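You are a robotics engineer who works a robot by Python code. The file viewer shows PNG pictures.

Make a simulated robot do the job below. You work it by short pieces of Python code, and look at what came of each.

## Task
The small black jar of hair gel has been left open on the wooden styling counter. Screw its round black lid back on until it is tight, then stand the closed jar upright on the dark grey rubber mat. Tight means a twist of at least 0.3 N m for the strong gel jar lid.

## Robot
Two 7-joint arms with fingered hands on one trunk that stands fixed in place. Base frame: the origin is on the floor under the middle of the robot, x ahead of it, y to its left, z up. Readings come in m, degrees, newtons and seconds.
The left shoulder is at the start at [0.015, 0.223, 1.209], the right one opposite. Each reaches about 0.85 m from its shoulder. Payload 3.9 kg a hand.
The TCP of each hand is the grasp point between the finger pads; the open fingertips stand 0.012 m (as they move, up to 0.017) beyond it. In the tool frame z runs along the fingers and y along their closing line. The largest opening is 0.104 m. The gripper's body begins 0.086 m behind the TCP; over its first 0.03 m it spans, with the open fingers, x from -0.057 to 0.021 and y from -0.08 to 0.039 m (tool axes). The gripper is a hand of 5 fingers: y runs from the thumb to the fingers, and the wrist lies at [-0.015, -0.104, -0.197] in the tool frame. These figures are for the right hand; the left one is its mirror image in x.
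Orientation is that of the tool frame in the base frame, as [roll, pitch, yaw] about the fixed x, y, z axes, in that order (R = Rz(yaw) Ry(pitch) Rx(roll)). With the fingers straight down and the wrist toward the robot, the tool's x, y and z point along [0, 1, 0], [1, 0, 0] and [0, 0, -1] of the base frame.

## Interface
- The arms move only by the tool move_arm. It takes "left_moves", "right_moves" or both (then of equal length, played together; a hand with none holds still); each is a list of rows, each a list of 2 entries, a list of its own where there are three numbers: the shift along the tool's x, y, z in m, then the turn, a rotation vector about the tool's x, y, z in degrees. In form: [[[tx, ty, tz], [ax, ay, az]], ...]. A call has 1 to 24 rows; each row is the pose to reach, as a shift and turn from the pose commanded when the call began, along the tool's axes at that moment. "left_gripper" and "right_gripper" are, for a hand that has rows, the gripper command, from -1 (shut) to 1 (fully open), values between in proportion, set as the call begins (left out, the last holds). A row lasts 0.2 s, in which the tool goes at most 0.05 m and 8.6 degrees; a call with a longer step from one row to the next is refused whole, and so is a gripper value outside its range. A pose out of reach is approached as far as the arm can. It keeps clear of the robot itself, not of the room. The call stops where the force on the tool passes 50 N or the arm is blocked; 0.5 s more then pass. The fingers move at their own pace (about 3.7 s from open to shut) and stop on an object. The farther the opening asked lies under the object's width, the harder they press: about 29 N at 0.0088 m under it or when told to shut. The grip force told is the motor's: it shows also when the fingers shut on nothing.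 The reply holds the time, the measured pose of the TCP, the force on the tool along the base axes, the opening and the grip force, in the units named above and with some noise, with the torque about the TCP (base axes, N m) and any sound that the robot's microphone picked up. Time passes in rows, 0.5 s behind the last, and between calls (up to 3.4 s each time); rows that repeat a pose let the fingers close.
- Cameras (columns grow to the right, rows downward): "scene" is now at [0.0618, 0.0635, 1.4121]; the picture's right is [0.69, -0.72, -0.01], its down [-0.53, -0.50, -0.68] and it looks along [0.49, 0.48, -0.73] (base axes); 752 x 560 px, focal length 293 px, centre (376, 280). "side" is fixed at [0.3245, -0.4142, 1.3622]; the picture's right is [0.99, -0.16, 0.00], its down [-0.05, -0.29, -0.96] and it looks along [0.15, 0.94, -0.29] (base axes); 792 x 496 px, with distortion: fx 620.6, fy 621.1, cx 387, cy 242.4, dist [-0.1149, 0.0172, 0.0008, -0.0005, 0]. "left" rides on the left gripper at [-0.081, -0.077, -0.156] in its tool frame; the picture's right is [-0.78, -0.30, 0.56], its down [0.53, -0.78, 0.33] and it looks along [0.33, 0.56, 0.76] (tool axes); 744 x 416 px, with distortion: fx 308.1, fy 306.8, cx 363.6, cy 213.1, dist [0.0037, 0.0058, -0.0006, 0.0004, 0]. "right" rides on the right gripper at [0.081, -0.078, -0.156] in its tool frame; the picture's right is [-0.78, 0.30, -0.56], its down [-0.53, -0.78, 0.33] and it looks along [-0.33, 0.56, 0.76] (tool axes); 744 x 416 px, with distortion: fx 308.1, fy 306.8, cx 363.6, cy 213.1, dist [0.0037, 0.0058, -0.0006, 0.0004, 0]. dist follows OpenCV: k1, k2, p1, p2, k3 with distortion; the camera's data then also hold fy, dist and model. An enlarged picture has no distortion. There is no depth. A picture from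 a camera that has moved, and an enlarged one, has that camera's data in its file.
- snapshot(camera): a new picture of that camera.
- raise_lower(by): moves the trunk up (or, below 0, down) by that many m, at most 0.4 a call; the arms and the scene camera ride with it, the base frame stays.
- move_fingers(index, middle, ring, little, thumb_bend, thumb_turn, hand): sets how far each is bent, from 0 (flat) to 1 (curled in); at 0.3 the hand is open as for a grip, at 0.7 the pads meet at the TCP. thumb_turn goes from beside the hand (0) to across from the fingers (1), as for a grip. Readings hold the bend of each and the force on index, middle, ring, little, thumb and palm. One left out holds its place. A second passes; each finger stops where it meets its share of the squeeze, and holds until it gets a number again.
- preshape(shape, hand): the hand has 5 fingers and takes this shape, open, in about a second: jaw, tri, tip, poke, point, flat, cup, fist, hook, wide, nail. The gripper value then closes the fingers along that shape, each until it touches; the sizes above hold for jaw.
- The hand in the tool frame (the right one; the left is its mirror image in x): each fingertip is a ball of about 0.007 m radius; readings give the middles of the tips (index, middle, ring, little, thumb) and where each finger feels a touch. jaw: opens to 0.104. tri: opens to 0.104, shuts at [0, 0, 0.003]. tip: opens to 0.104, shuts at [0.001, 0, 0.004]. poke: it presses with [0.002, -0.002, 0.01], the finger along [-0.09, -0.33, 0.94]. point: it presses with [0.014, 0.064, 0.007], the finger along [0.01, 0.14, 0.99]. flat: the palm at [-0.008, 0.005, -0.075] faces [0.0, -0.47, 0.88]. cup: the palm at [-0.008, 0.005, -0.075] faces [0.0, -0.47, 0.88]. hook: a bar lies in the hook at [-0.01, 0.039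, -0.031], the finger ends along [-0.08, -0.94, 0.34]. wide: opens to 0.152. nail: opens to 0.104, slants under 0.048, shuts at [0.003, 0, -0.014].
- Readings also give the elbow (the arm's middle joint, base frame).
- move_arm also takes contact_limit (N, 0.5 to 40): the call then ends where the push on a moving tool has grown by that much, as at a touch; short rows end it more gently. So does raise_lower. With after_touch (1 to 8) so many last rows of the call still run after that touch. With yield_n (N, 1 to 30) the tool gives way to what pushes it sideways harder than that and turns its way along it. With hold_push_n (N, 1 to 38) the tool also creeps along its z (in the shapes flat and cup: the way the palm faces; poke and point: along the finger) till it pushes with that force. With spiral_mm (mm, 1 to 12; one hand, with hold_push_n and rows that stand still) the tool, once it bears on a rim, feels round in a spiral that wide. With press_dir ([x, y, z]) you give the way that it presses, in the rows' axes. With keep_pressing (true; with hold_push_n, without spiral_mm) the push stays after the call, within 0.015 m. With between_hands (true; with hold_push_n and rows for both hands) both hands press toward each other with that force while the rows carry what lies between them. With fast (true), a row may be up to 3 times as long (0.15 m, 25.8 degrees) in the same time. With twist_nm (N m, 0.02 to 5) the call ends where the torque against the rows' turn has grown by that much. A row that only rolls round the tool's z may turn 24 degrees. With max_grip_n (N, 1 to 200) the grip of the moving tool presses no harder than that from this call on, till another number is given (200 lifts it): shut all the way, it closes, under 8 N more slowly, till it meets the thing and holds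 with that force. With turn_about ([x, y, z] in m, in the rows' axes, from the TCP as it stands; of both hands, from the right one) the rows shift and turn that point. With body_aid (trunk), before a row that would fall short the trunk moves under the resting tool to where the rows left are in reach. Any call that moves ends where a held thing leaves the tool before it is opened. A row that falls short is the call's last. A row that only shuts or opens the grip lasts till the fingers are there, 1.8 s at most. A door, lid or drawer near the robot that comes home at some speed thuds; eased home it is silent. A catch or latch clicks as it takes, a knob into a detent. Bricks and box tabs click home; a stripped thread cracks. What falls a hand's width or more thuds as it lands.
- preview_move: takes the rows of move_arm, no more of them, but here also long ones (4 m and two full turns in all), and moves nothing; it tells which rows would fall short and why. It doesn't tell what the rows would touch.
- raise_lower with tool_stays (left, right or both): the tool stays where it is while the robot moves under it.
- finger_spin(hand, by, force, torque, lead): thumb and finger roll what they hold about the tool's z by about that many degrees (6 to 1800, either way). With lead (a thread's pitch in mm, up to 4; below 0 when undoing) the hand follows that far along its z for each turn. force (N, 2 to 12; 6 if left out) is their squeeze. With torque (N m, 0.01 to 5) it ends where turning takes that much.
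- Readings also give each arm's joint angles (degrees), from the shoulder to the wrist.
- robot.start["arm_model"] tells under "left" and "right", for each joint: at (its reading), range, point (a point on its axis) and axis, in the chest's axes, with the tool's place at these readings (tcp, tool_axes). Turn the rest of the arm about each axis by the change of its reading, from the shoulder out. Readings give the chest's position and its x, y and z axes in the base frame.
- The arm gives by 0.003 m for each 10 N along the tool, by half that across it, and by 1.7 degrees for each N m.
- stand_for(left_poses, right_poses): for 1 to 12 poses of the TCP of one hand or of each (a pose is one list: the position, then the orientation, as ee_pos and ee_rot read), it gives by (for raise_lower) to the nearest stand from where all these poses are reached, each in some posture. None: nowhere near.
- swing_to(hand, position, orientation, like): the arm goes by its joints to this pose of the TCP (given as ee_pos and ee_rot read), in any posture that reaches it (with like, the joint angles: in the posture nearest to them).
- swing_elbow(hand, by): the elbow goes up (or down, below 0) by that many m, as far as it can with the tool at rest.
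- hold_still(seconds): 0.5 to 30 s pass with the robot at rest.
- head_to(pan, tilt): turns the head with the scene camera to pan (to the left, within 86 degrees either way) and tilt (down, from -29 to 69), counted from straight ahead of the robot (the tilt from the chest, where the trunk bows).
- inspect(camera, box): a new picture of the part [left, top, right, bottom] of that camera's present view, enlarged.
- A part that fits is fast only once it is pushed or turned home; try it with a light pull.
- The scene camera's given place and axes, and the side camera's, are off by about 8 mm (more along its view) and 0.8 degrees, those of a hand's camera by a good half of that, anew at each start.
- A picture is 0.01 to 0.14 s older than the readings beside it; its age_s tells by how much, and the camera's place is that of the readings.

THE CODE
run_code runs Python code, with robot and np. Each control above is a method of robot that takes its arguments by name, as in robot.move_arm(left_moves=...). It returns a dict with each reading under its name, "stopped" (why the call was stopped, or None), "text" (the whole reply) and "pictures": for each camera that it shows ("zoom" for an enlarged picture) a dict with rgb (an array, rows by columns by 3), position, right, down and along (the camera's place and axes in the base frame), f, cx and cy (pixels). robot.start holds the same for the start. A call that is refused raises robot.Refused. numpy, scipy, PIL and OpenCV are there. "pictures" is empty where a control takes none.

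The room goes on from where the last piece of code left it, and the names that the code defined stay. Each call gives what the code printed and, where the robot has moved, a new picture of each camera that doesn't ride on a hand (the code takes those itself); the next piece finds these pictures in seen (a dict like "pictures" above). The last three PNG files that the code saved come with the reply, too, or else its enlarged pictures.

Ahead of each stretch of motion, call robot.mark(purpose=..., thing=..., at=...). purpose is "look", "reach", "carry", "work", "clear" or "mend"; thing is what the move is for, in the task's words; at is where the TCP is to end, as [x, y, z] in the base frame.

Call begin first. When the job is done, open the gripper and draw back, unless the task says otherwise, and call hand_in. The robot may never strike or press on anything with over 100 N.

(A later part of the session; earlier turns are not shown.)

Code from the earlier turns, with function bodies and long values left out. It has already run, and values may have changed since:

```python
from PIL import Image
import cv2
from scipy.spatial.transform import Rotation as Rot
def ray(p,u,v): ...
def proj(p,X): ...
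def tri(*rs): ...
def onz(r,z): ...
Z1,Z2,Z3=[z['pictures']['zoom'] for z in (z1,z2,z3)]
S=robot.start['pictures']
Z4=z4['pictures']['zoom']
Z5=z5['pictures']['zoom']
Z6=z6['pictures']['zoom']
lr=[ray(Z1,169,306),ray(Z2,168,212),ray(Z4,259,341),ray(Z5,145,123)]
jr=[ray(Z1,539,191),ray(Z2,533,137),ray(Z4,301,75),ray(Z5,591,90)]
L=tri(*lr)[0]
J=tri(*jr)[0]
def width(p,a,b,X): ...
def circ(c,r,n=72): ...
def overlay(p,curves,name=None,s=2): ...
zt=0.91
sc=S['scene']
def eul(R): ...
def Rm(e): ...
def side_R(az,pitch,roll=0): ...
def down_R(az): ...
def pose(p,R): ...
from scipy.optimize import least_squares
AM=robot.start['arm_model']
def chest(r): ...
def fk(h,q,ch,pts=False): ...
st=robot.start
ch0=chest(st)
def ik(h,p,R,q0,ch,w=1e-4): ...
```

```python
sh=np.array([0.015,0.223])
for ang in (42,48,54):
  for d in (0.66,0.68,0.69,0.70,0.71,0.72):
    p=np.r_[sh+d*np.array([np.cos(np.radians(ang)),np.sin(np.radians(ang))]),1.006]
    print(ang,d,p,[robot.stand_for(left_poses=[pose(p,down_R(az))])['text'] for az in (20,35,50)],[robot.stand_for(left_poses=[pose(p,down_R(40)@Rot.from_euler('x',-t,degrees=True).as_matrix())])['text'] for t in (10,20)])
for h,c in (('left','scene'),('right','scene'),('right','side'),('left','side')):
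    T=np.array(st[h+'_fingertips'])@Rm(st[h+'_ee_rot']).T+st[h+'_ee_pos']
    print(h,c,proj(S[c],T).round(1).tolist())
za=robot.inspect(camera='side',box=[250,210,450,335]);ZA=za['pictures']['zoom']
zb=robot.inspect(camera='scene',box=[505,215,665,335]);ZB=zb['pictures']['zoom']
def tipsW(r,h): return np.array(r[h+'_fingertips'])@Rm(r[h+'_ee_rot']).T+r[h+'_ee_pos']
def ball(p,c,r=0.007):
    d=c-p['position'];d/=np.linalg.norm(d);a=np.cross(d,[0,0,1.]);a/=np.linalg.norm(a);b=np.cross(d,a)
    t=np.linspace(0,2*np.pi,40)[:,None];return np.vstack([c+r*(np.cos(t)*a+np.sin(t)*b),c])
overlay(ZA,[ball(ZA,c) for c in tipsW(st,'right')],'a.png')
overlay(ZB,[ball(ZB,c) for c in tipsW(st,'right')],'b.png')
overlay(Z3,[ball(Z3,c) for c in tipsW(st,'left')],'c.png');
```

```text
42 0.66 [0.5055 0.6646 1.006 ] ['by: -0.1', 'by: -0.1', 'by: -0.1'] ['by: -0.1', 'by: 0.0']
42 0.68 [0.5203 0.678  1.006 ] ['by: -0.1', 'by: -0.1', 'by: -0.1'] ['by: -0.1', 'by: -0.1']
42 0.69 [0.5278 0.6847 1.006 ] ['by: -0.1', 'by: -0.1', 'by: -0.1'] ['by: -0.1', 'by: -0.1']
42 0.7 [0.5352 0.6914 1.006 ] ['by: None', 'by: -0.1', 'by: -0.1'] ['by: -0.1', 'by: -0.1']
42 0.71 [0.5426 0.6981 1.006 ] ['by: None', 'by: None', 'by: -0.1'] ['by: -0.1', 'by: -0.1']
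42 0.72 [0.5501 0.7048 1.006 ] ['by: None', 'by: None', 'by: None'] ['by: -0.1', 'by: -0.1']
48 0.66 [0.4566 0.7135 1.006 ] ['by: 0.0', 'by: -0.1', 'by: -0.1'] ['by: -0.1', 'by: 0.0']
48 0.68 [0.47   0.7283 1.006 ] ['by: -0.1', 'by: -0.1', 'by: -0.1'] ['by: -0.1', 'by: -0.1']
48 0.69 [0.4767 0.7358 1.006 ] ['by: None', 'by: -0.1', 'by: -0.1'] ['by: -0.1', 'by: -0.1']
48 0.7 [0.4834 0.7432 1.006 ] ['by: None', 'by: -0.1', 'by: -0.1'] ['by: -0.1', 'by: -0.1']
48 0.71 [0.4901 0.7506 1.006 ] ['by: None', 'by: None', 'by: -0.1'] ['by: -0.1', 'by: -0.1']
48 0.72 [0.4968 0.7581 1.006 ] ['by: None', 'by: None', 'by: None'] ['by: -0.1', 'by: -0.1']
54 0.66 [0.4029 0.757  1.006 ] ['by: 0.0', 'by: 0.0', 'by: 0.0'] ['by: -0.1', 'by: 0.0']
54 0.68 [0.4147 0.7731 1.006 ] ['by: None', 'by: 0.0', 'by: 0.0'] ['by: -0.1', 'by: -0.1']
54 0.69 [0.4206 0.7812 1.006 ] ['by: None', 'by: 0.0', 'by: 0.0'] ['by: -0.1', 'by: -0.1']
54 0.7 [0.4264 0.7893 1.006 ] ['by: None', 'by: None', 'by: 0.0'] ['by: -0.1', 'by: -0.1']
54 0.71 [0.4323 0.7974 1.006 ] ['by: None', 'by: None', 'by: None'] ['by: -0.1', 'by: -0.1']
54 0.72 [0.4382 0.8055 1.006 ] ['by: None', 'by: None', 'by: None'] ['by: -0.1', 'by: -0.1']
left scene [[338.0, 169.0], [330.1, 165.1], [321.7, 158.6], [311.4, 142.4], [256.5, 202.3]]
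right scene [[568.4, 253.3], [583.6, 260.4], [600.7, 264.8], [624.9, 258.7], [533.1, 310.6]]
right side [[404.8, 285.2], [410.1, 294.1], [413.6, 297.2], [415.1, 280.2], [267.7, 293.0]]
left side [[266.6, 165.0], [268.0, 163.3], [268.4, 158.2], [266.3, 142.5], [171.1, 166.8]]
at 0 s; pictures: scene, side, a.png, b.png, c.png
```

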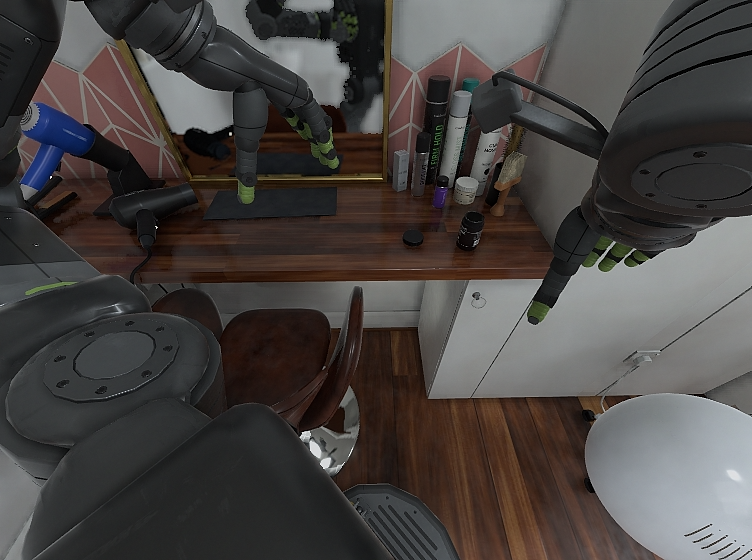

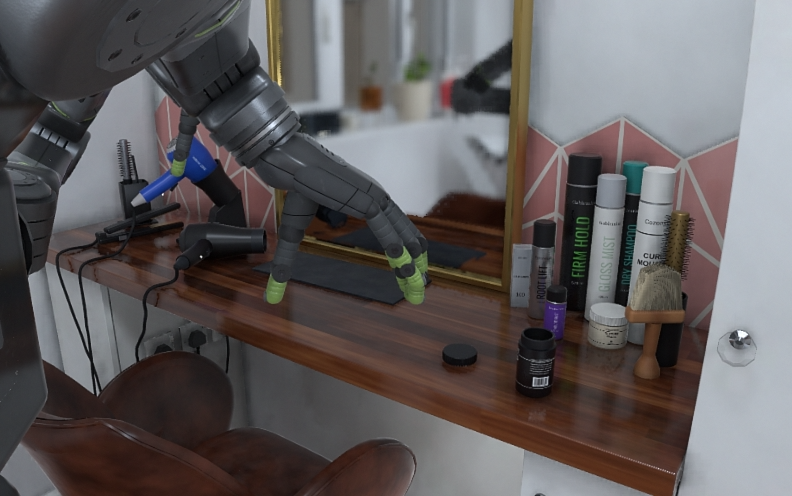

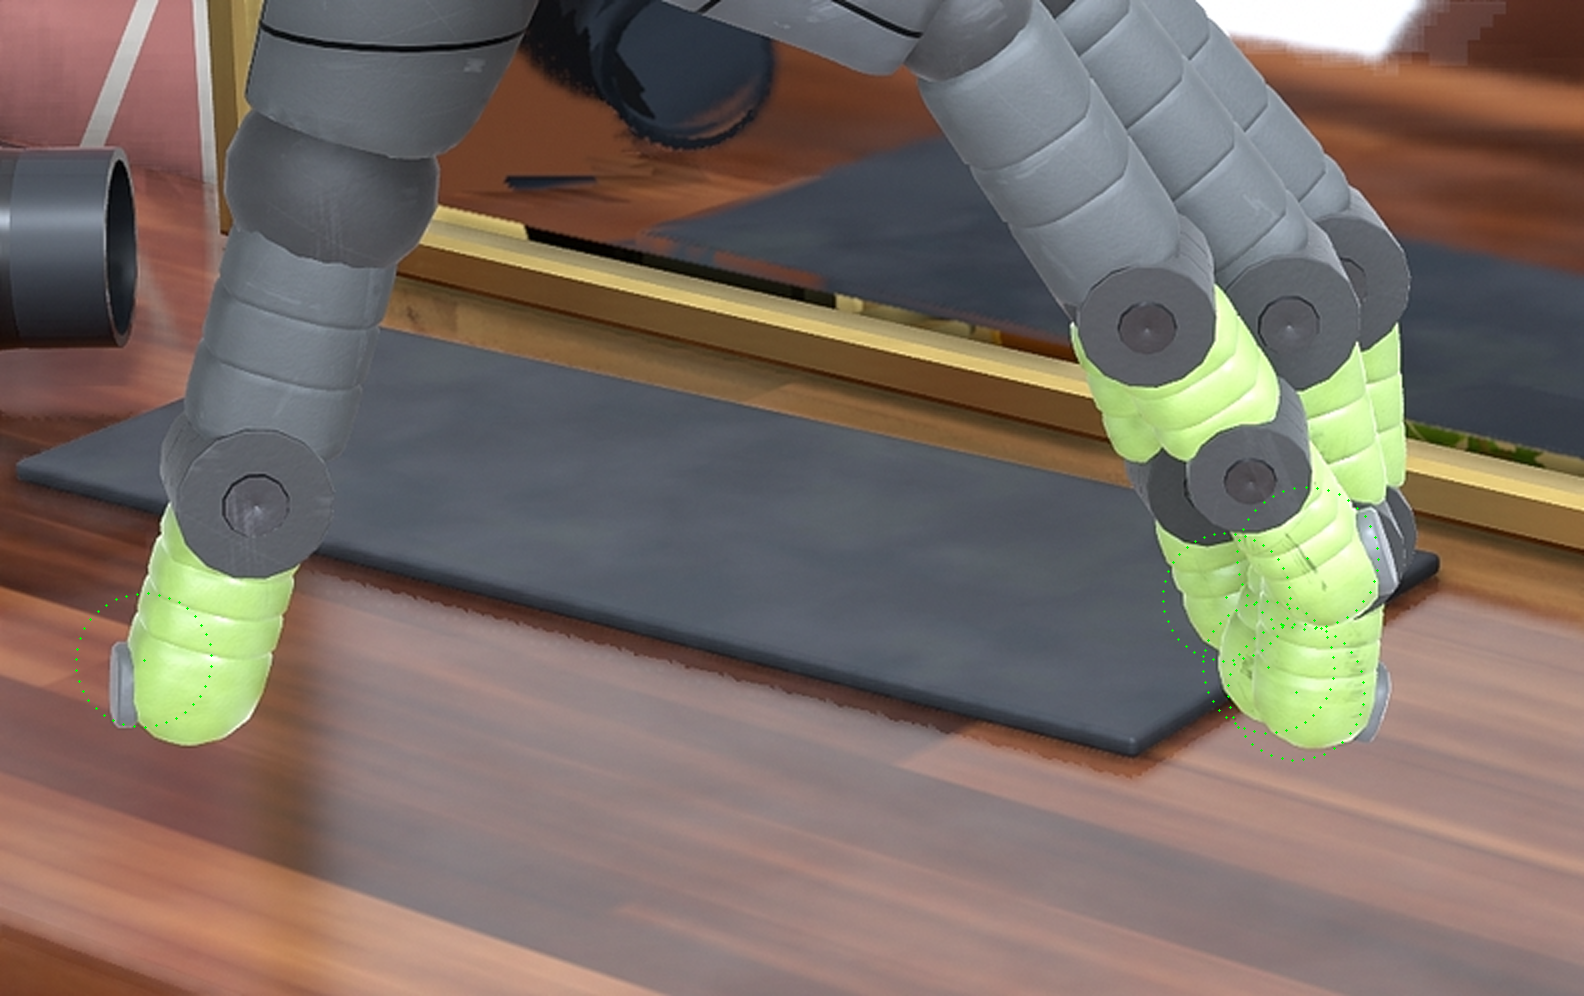

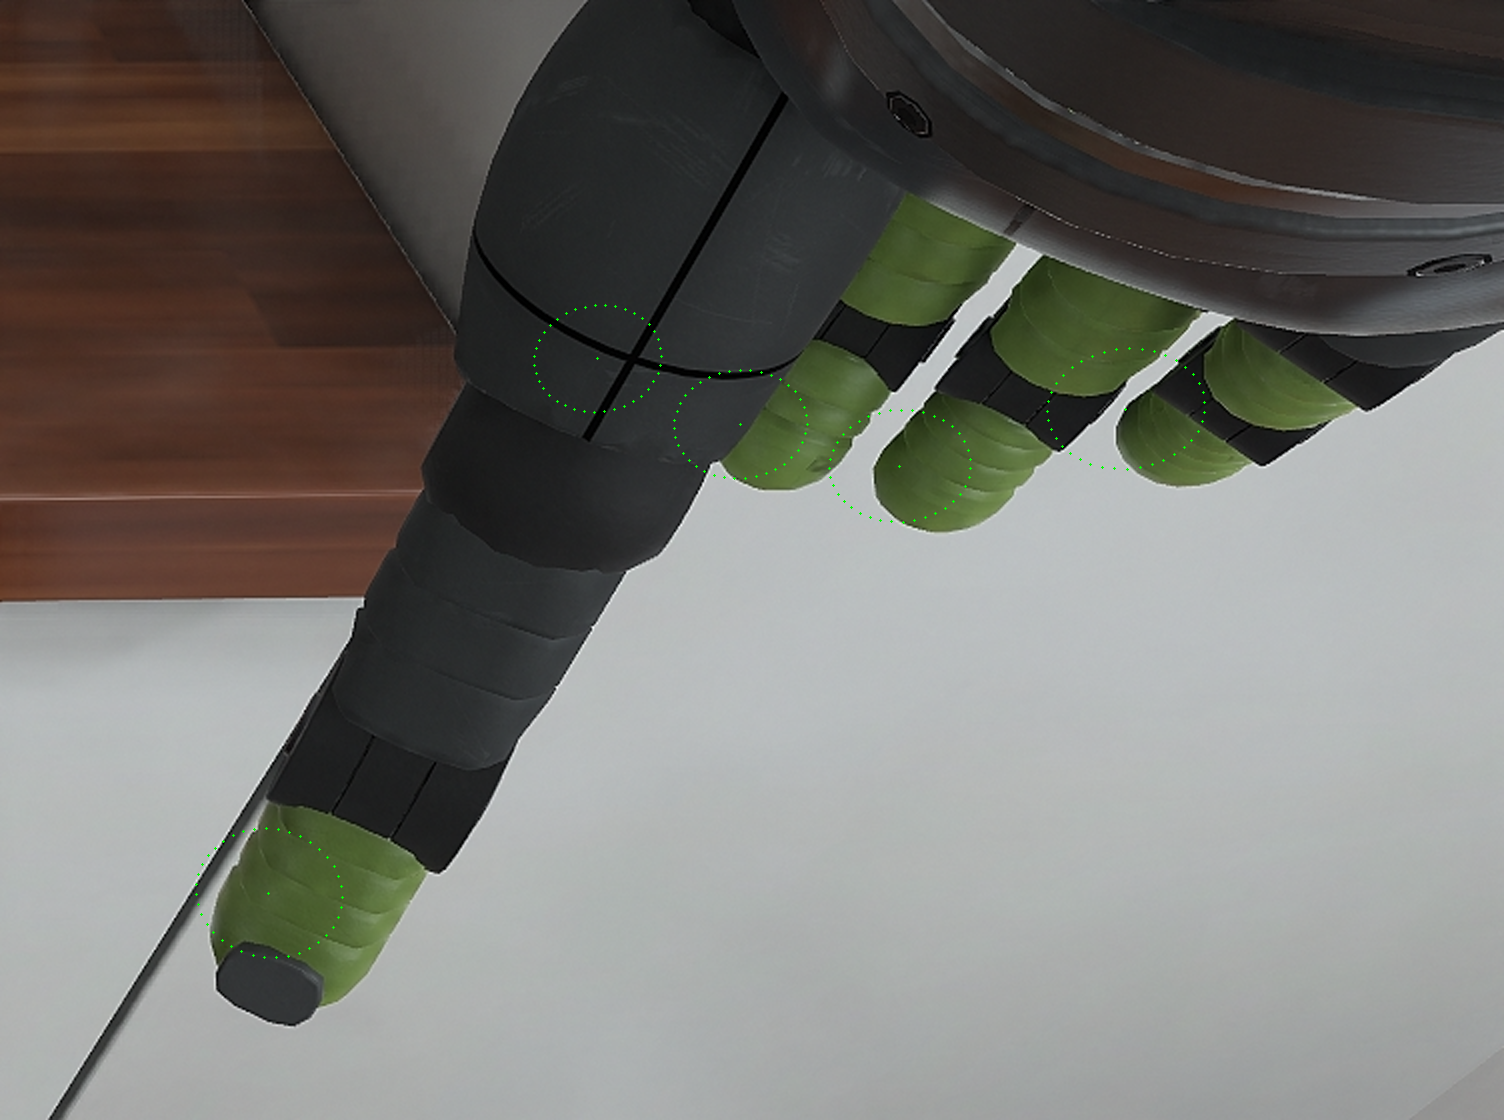

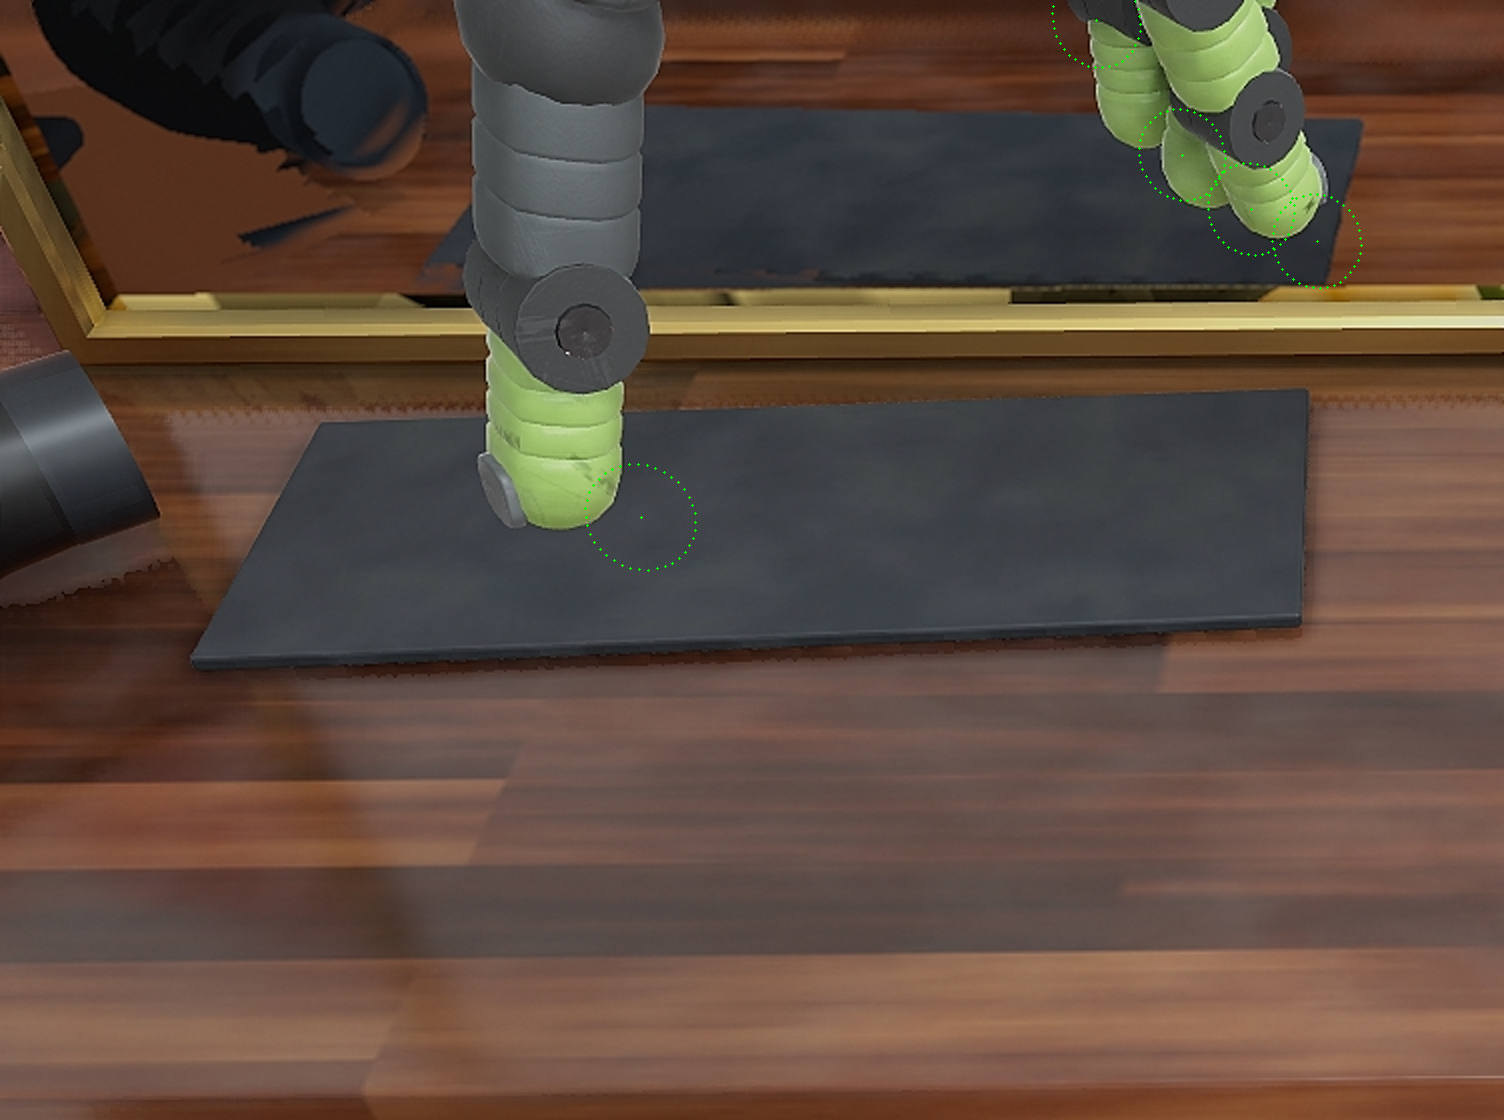

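```python
zc=robot.inspect(camera='left',box=[260,160,460,410]);ZC=zc['pictures']['zoom']
zd=robot.inspect(camera='right',box=[280,160,480,410]);ZD=zd['pictures']['zoom']
ze=robot.inspect(camera='side',box=[120,110,300,223]);ZE=ze['pictures']['zoom']
print(zc.keys())
overlay(ZC,[ball(ZC,c) for c in tipsW(st,'left')],'a.png')
overlay(ZD,[ball(ZD,c) for c in tipsW(st,'right')],'b.png')
overlay(ZE,[ball(ZE,c) for c in tipsW(st,'left')],'c.png');
```

```text
dict_keys(['stopped', 'text', '1.66 times; it has an f, cx and cy of its own', 'pictures'])
at 0 s; pictures: a.png, b.png, c.png
```

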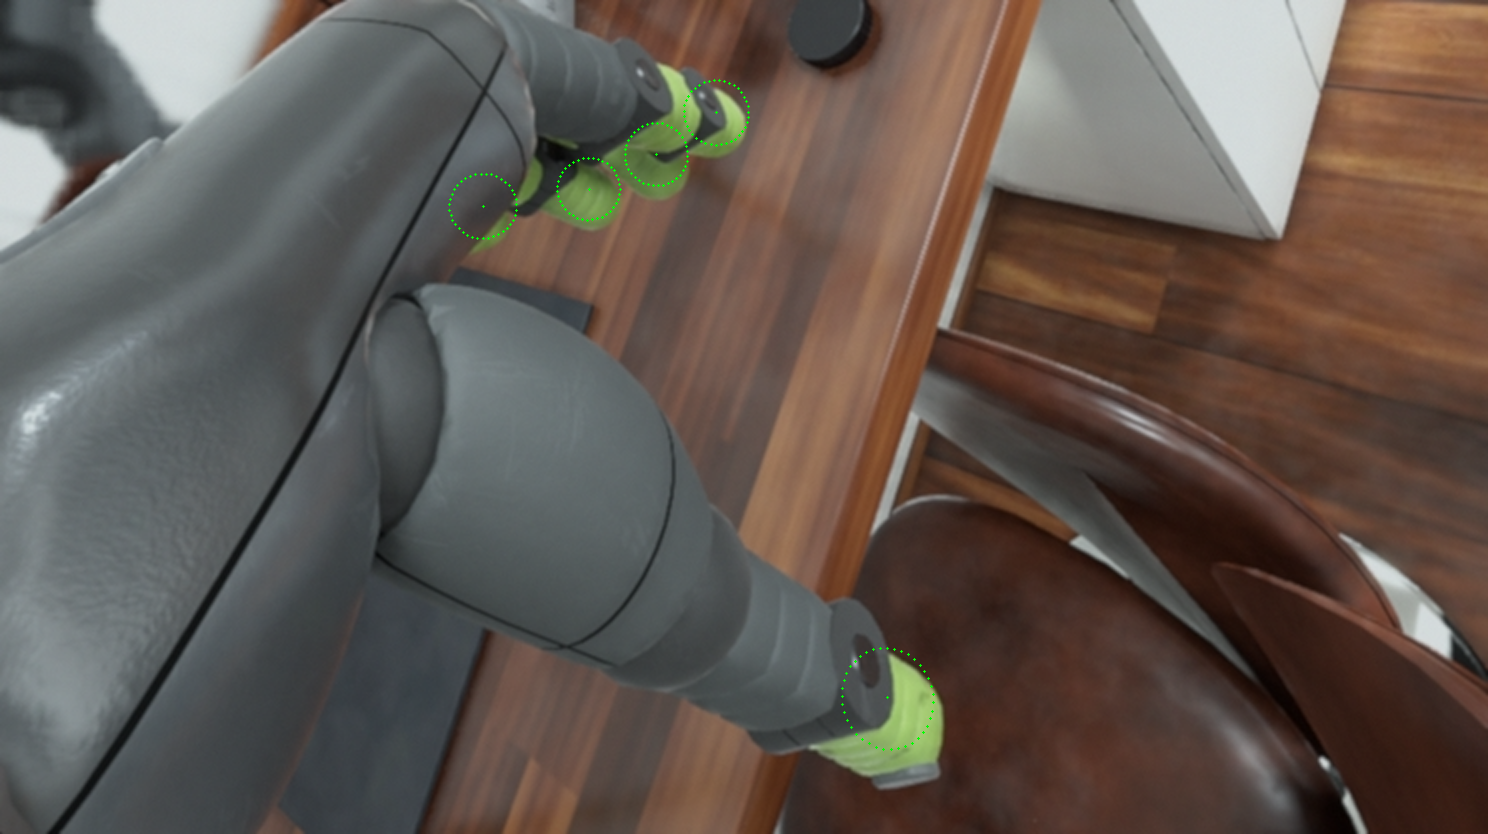

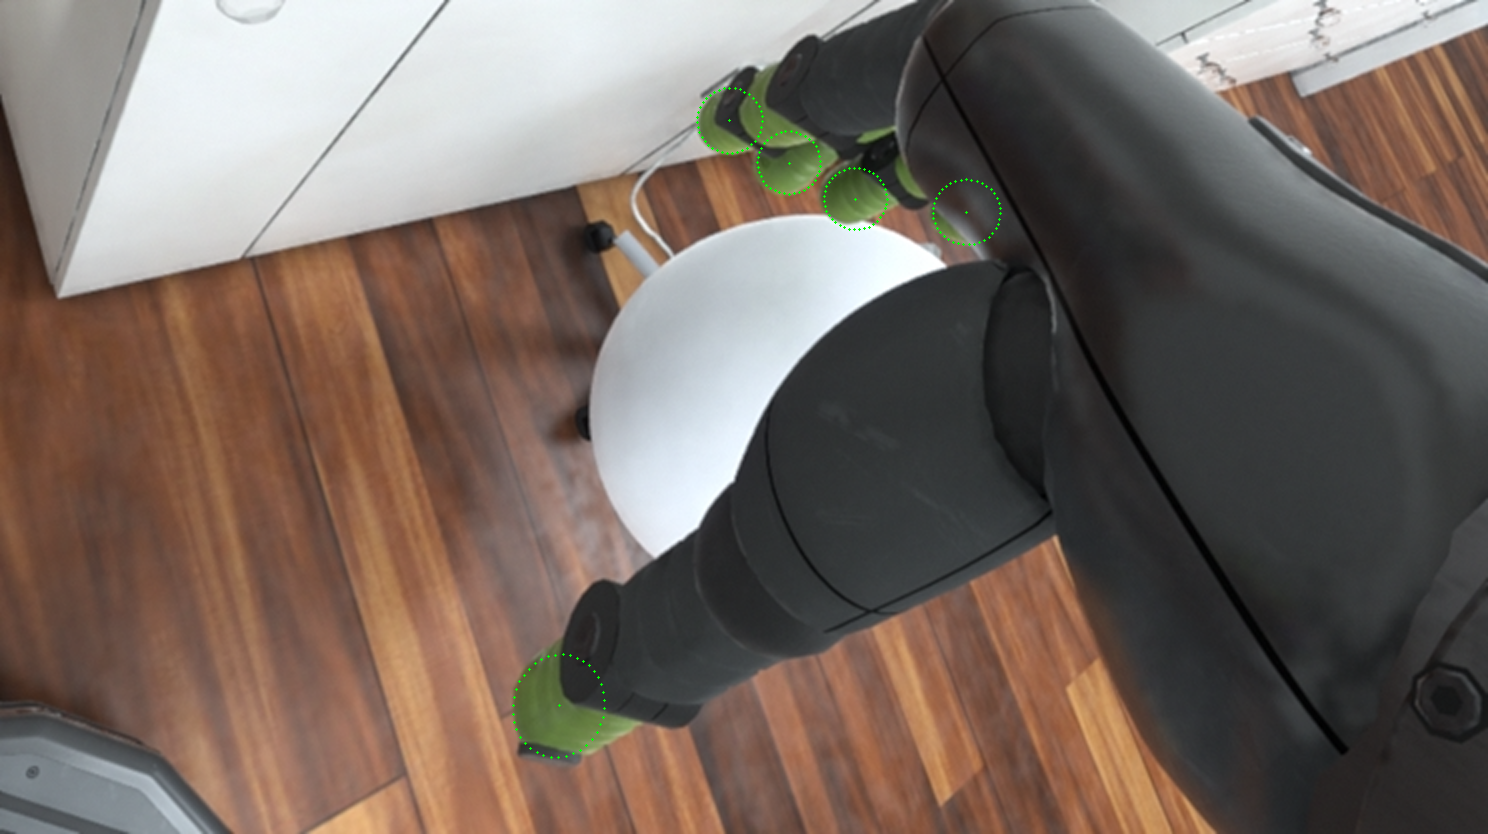

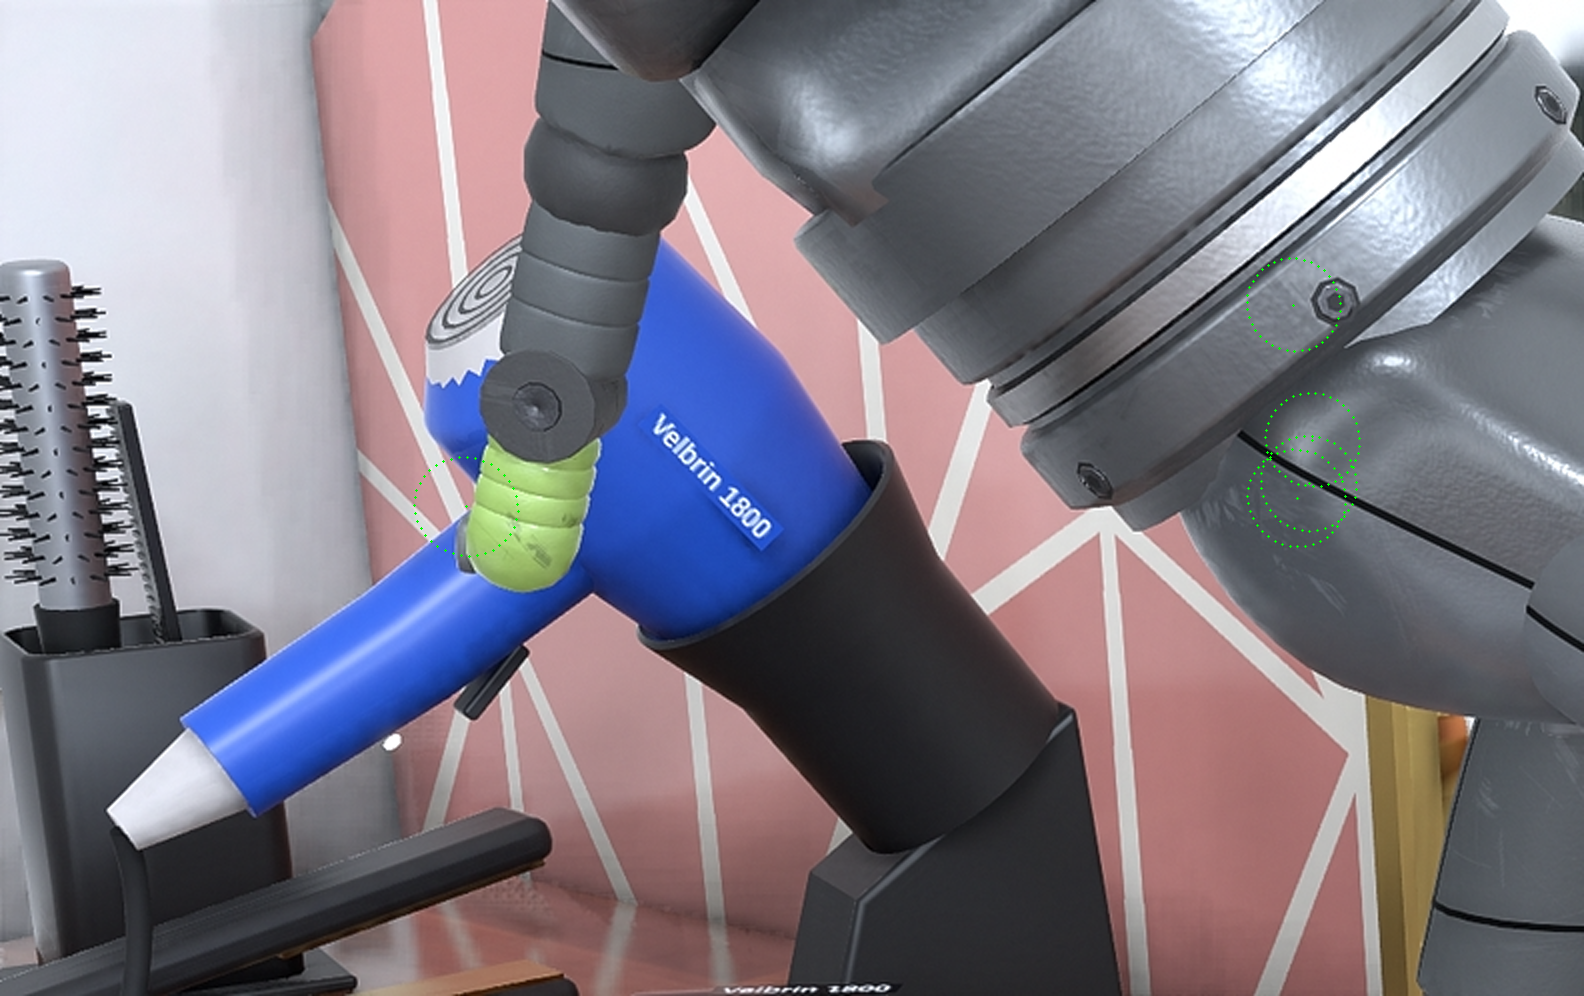

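```python
CAMS=['scene','side','left','right']
cal={c:np.zeros(6) for c in CAMS}
def corr(p,c,x=None):
    x=cal[c] if x is None else x
    B=np.stack([p['right'],p['down'],p['along']],1)
    B2=B@Rot.from_rotvec(x[3:]).as_matrix()
    q=dict(p);q['position']=np.array(p['position'])+B@x[:3];q['right'],q['down'],q['along']=B2.T
    return q
nomR=np.array([[0.0064,0.0585,0.003],[-0.0112,0.0594,0.004],[-0.0283,0.0595,0.0003],[-0.043,0.057,-0.019],[0.0003,-0.0592,0.0017]])
TR=nomR@Rm(st['right_ee_rot']).T+st['right_ee_pos'];TL=(nomR*[-1,1,1])@Rm(st['left_ee_rot']).T+st['left_ee_pos']
h2=lambda u,v:(u/2-.25,v/2-.25)
known=[('side',ZA,h2(200,680),TR[4]),('side',ZA,h2(1320,688),TR[2]),('side',ZA,h2(1320,565),TR[3]),('side',ZE,h2(525,538),TL[4]),
('scene',ZB,h2(285,935),TR[4]),('scene',ZB,h2(780,435),TR[1]),('scene',ZB,h2(937,475),TR[2]),('scene',ZB,h2(1180,432),TR[3]),
('scene',Z3,h2(560,472),TL[4]),('scene',Z3,h2(1277,195),TL[0]),('scene',Z3,h2(1207,163),TL[1]),('scene',Z3,h2(1140,105),TL[2]),
('left',ZC,h2(714,124),TL[0]),('left',ZC,h2(658,168),TL[1]),('left',ZC,h2(590,198),TL[2]),('left',ZC,h2(893,724),TL[4]),
('right',ZD,h2(731,121),TR[0]),('right',ZD,h2(789,164),TR[1]),('right',ZD,h2(854,194),TR[2]),('right',ZD,h2(562,708),TR[4])]
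unk=dict(lid=[('scene',Z1,(169,306)),('side',Z2,(168,212)),('left',Z4,(259,341)),('right',Z5,(146,123))],
jar=[('scene',Z1,(539,191)),('side',Z2,(533,137)),('left',Z4,(301,75)),('right',Z5,(591,90))],
mfr=[('scene',Z3,(650,308)),('side',ZA,h2(1135,740)),('left',ZC,h2(594,305))],
mbr=[('scene',Z3,(654,195)),('side',ZA,h2(1438,555))],
mfl=[('scene',Z3,(96,329)),('side',ZA,h2(18,463))],
floor=[('scene',sc,(428,399)),('left',ZC,h2(1278,238)),('right',ZD,h2(58,297))],
corner=[('right',S['right'],h2(672,243)),('left',S['left'],h2(975,31)),('side',Z6,(612,458))],
knob=[('left',Z4,(565,210)),('right',S['right'],h2(464,317)),('scene',sc,(479,301))],
knob2=[('side',Z6,(697,285)),('right',S['right'],h2(814,120))],
wood=[('scene',Z1,(371,281)),('left',Z4,(226,217)),('right',Z5,(425,125))])
def bundle():
    names=list(unk)
    X0=np.array([tri(*[ray(corr(p,c),*u) for c,p,u in unk[n]])[0] for n in names])
    def res(c,p,u,X,x,s):
        o,d=ray(corr(p,c,x[6*CAMS.index(c):][:6]),*u);e=np.cross(X-o,d)
        return e/np.hypot(s,np.linalg.norm(X-o)*np.hypot(1.0/p['f'],0.001))
    def f(x):
        r=[]
        for i,c in enumerate(CAMS):
            k=1 if i<2 else .55
            r.append(x[6*i:6*i+6]/(k*np.array([.006,.006,.009,.01,.01,.01])))
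        for c,p,u,X in known: r.append(res(c,p,u,X,x,.001))
        for j,n in enumerate(names):
            X=x[24+3*j:27+3*j]
            for c,p,u in unk[n]: r.append(res(c,p,u,X,x,.0005))
            if n=='floor': r.append([X[2]/.01])
        z=lambda n:x[26+3*names.index(n)]
        r.append([(z('mfr')-z('mbr'))/.001,(z('mfr')-z('mfl'))/.001,(z('corner')-z('wood'))/.001,(z('mfr')-z('wood')-.004)/.002])
        return np.concatenate(r)
    s=least_squares(f,np.r_[np.concatenate([cal[c] for c in CAMS]),X0.ravel()])
    for i,c in enumerate(CAMS): cal[c]=s.x[6*i:6*i+6];print(c,cal[c][:3]*1000,np.degrees(cal[c][3:]))
    sd=np.sqrt(np.diag(np.linalg.inv(s.jac.T@s.jac)))
    P={n:s.x[24+3*j:27+3*j] for j,n in enumerate(names)}
    for j,n in enumerate(names): print(n,P[n],sd[24+3*j:27+3*j])
    print('cost',s.cost,np.abs(s.fun).max());return P
P=bundle()
L=P['lid'];J=P['jar'];zt=P['wood'][2]
def model(): return [circ(L,.0262),circ([L[0],L[1],zt],.0262),circ(J,.0225),circ(J-[0,0,.014],.0255),circ([J[0],J[1],zt],.0255)]
overlay(corr(Z1,'scene'),model(),'a.png');overlay(corr(Z2,'side'),model(),'b.png');overlay(corr(Z5,'right'),model(),'c.png');
```

```text
scene [ 6.4336 -1.5431 14.2131] [-0.3805 -0.0365 -0.8893]
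side [ -1.7747  -2.9028 -17.1119] [-0.1164 -0.0896  0.3213]
left [-0.4488 -3.5725  3.9726] [-0.3792  0.0756  0.6249]
right [ 0.7068  0.7886 -2.7467] [ 0.4029 -0.0845  0.7149]
lid [0.565  0.4115 0.9256] [0.0025 0.0021 0.0029]
jar [0.6437 0.3    0.9992] [0.0027 0.0015 0.0024]
mfr [0.5    0.6397 0.9118] [0.0029 0.0041 0.0037]
mbr [0.6012 0.7559 0.912 ] [0.004  0.0056 0.0038]
mfl [0.2242 0.8956 0.9118] [0.0024 0.0071 0.0038]
floor [0.6215 0.2571 0.0033] [0.0052 0.004  0.0097]
corner [0.7418 0.0931 0.9029] [0.0038 0.002  0.0034]
knob [0.6106 0.2105 0.7896] [0.0061 0.0018 0.0082]
knob2 [0.7681 0.0676 1.0796] [0.0037 0.0021 0.0023]
wood [0.6767 0.3831 0.9017] [0.0037 0.0023 0.0035]
cost 218.65049502874848 9.553302505469452
at 0 s; pictures: a.png, b.png, c.png
```

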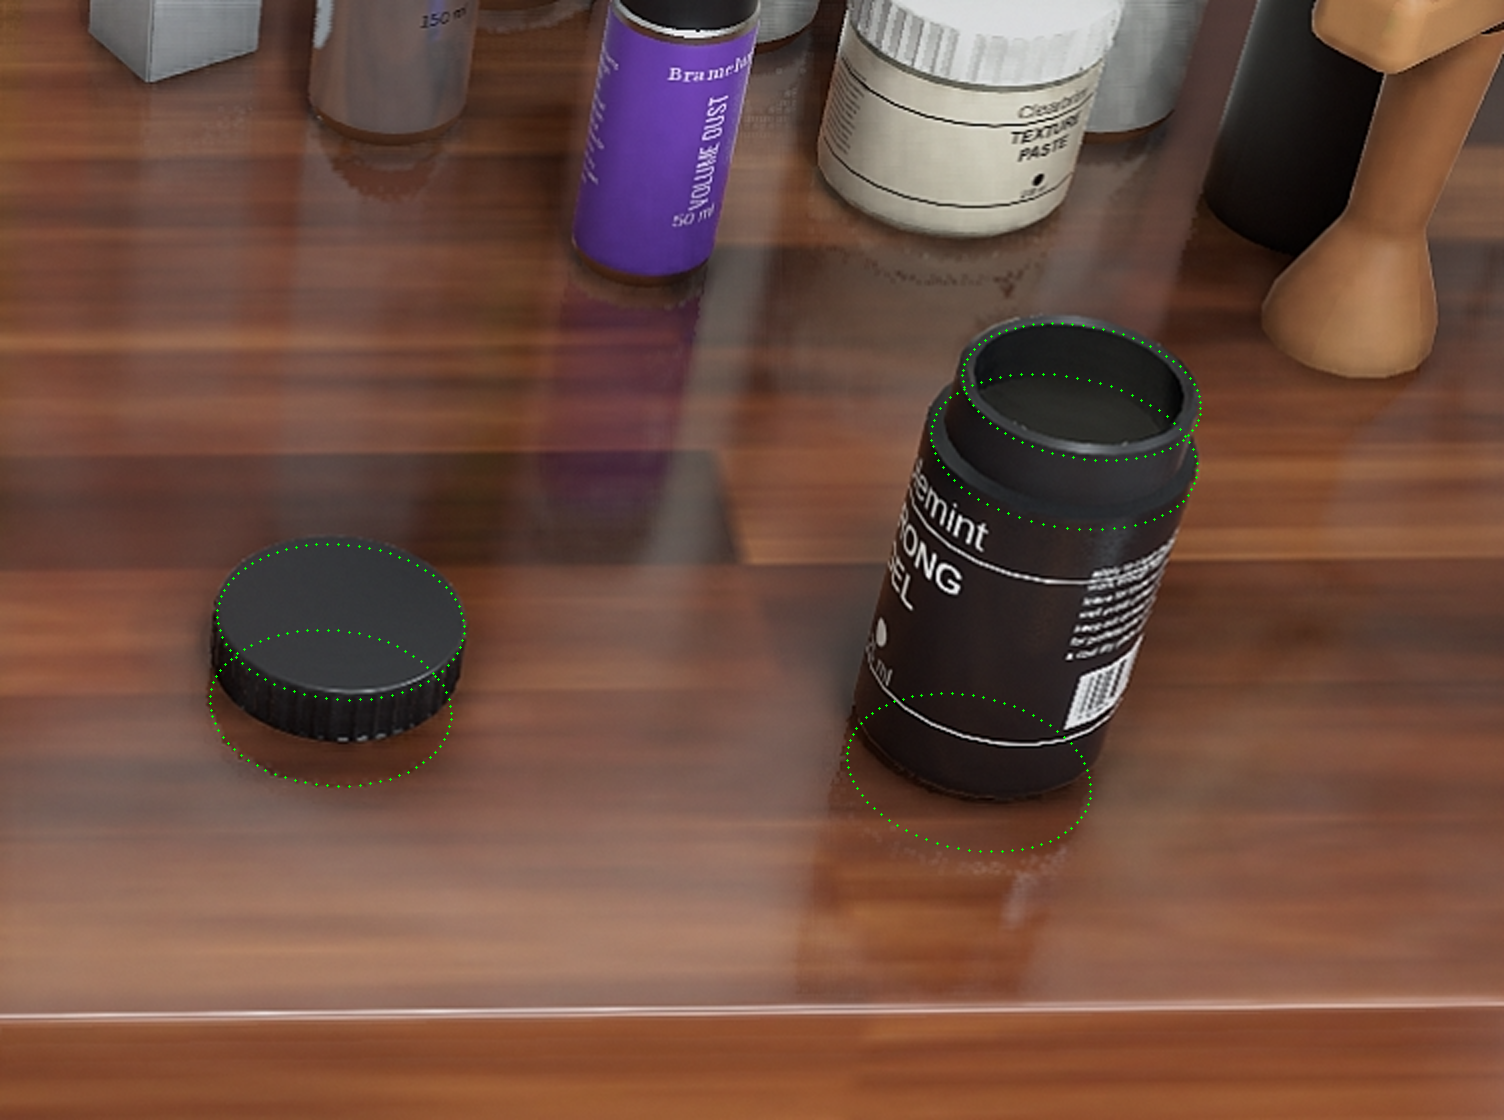

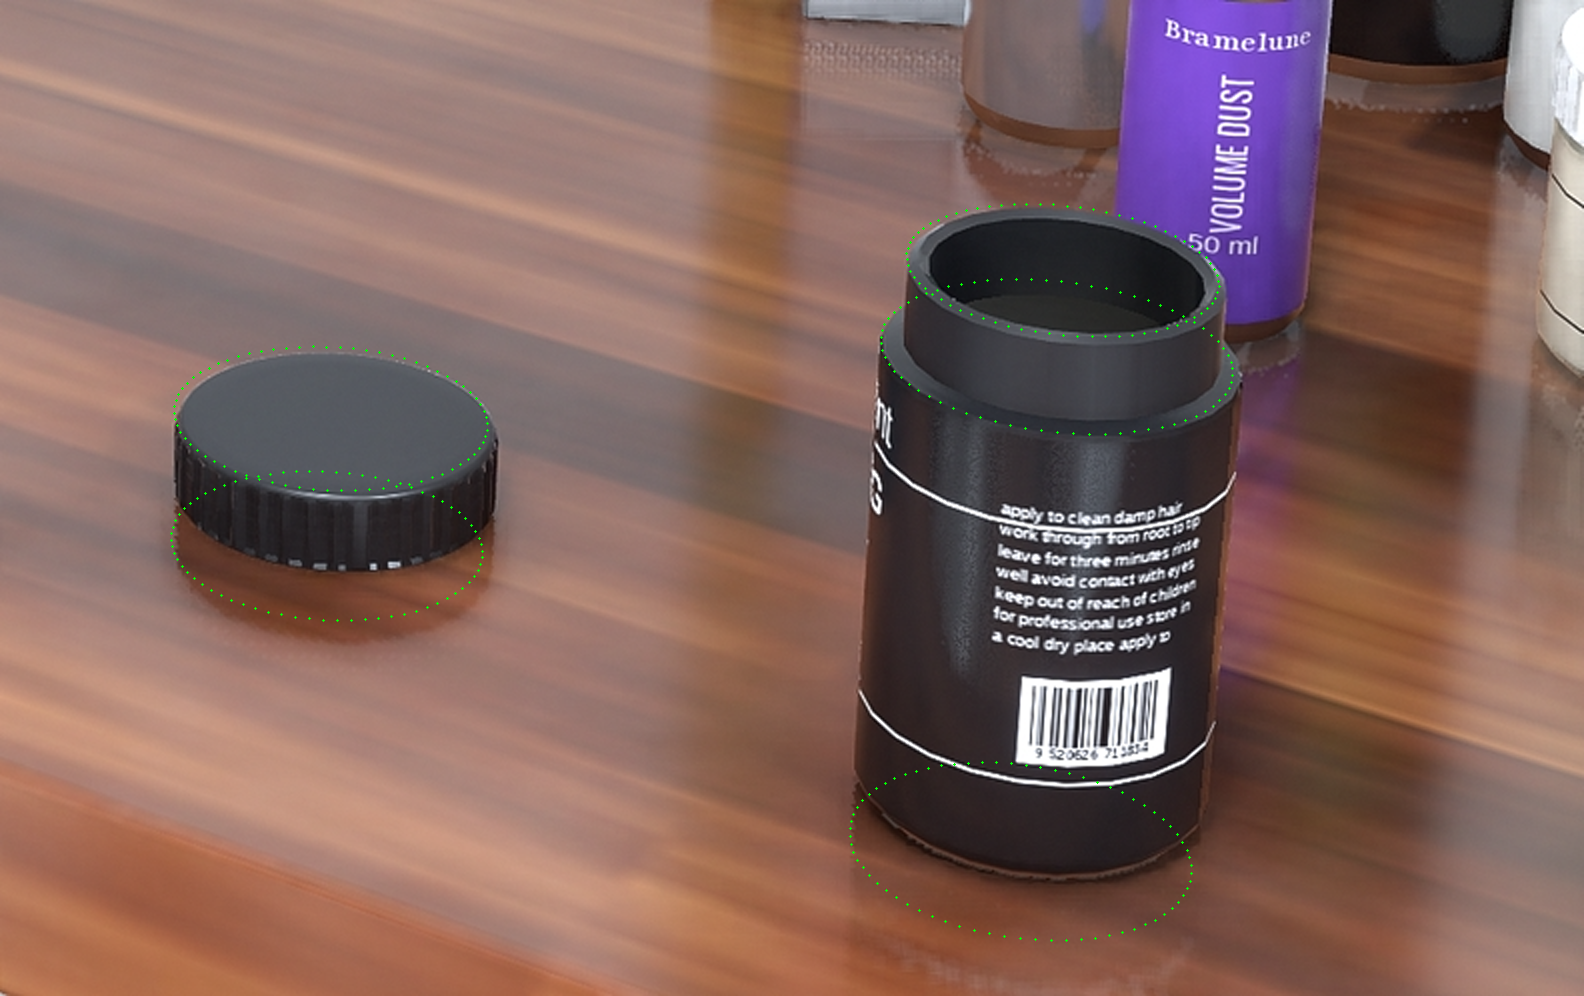

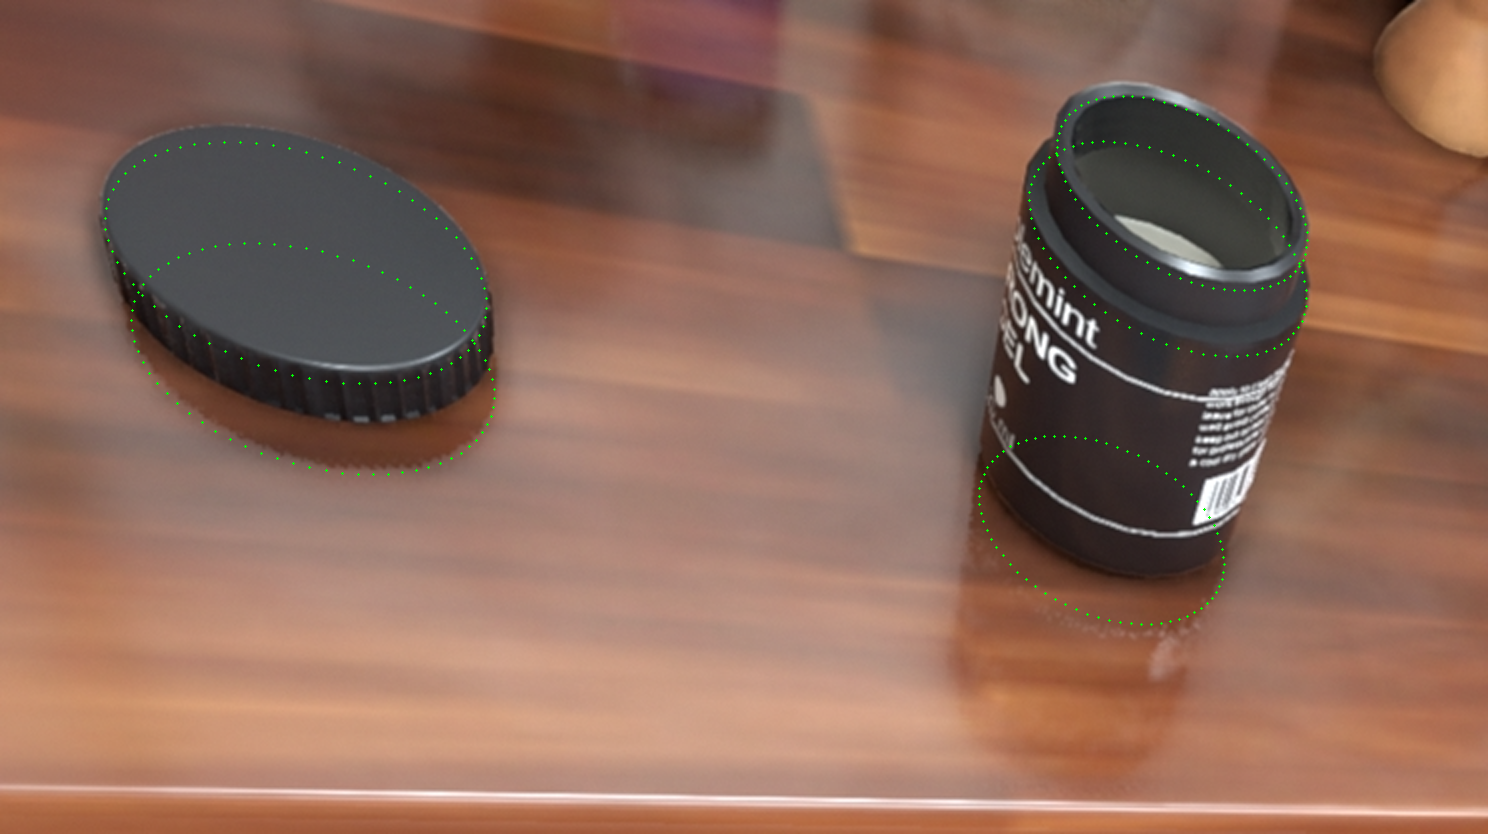

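```python
unk['wood'][1]=('left',Z4,(275,217))
P=bundle()
for n in unk: print(n,tri(*[ray(corr(p,c),*u) for c,p,u in unk[n]]))
for c,p,u,X in known:
    o,d=ray(corr(p,c),*u);print(c,round(np.linalg.norm(np.cross(X-o,d))*1000,1),end='; ')
L=P['lid'];J=P['jar'];zt=P['wood'][2]
a=overlay(corr(Z1,'scene'),model(),s=1);b=overlay(corr(Z2,'side'),model(),s=1);c=overlay(corr(Z5,'right'),model(),s=1);d=overlay(corr(Z4,'left'),model(),s=1)
def tile(ims,name,n=2):
    H=max(i.shape[0] for i in ims);W=max(i.shape[1] for i in ims);o=np.zeros((H*((len(ims)+n-1)//n),W*n,3),np.uint8)
    for k,i in enumerate(ims): o[k//n*H:k//n*H+i.shape[0],k%n*W:k%n*W+i.shape[1]]=i
    Image.fromarray(o).save(name)
tile([a,b,c,d],'a.png')
```

```text
scene [ 4.0169 -3.9755 13.8964] [-0.7198  0.2251 -0.6682]
side [  0.3124  -1.9239 -12.1121] [-0.0383 -0.3249  0.272 ]
left [ 0.07   -3.3824  2.2722] [-0.2882 -0.0891  0.332 ]
right [-0.3825  0.053  -1.5019] [0.152  0.1937 0.3916]
lid [0.5626 0.4086 0.9272] [0.0025 0.0021 0.0029]
jar [0.6408 0.2979 1.0008] [0.0027 0.0015 0.0023]
mfr [0.4951 0.6311 0.9186] [0.0028 0.004  0.0036]
mbr [0.5935 0.7406 0.9187] [0.0038 0.0054 0.0037]
mfl [0.2234 0.8793 0.9186] [0.0023 0.0068 0.0037]
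floor [0.6225 0.2514 0.0002] [0.0052 0.004  0.0097]
corner [0.7335 0.0908 0.9128] [0.0037 0.002  0.0033]
knob [0.618  0.2092 0.7823] [0.0064 0.0019 0.0085]
knob2 [0.7629 0.0676 1.0813] [0.0037 0.0021 0.0023]
wood [0.6537 0.3649 0.9132] [0.0035 0.0021 0.0033]
cost 12.594546181134117 1.5440443943531956
lid (array([0.5627, 0.4086, 0.9272]), [0.0003, 0.0002, 0.0002, 0.0002])
jar (array([0.6408, 0.2979, 1.0008]), [0.0004, 0.0001, 0.0003, 0.0003])
mfr (array([0.4946, 0.6301, 0.9193]), [0.0005, 0.0005, 0.0009])
mbr (array([0.593 , 0.7397, 0.9193]), [0.0, 0.0])
mfl (array([0.2234, 0.879 , 0.9187]), [0.0004, 0.0004])
floor (array([ 0.6237,  0.2518, -0.0061]), [0.0031, 0.0033, 0.0005])
corner (array([0.7341, 0.0911, 0.9122]), [0.0012, 0.001, 0.0007])
knob (array([0.6176, 0.2091, 0.7837]), [0.0009, 0.0002, 0.0008])
knob2 (array([0.7629, 0.0676, 1.0812]), [0.0003, 0.0003])
wood (array([0.654 , 0.3651, 0.9129]), [0.0005, 0.0004, 0.0003])
side 1.3; side 0.5; side 1.1; side 0.5; scene 0.3; scene 0.6; scene 0.6; scene 0.3; scene 0.2; scene 0.4; scene 0.7; scene 0.3; left 0.4; left 0.6; left 0.6; left 0.5; right 0.5; right 0.4; right 0.6; right 0.2;
at 0 s; pictures: a.png
```

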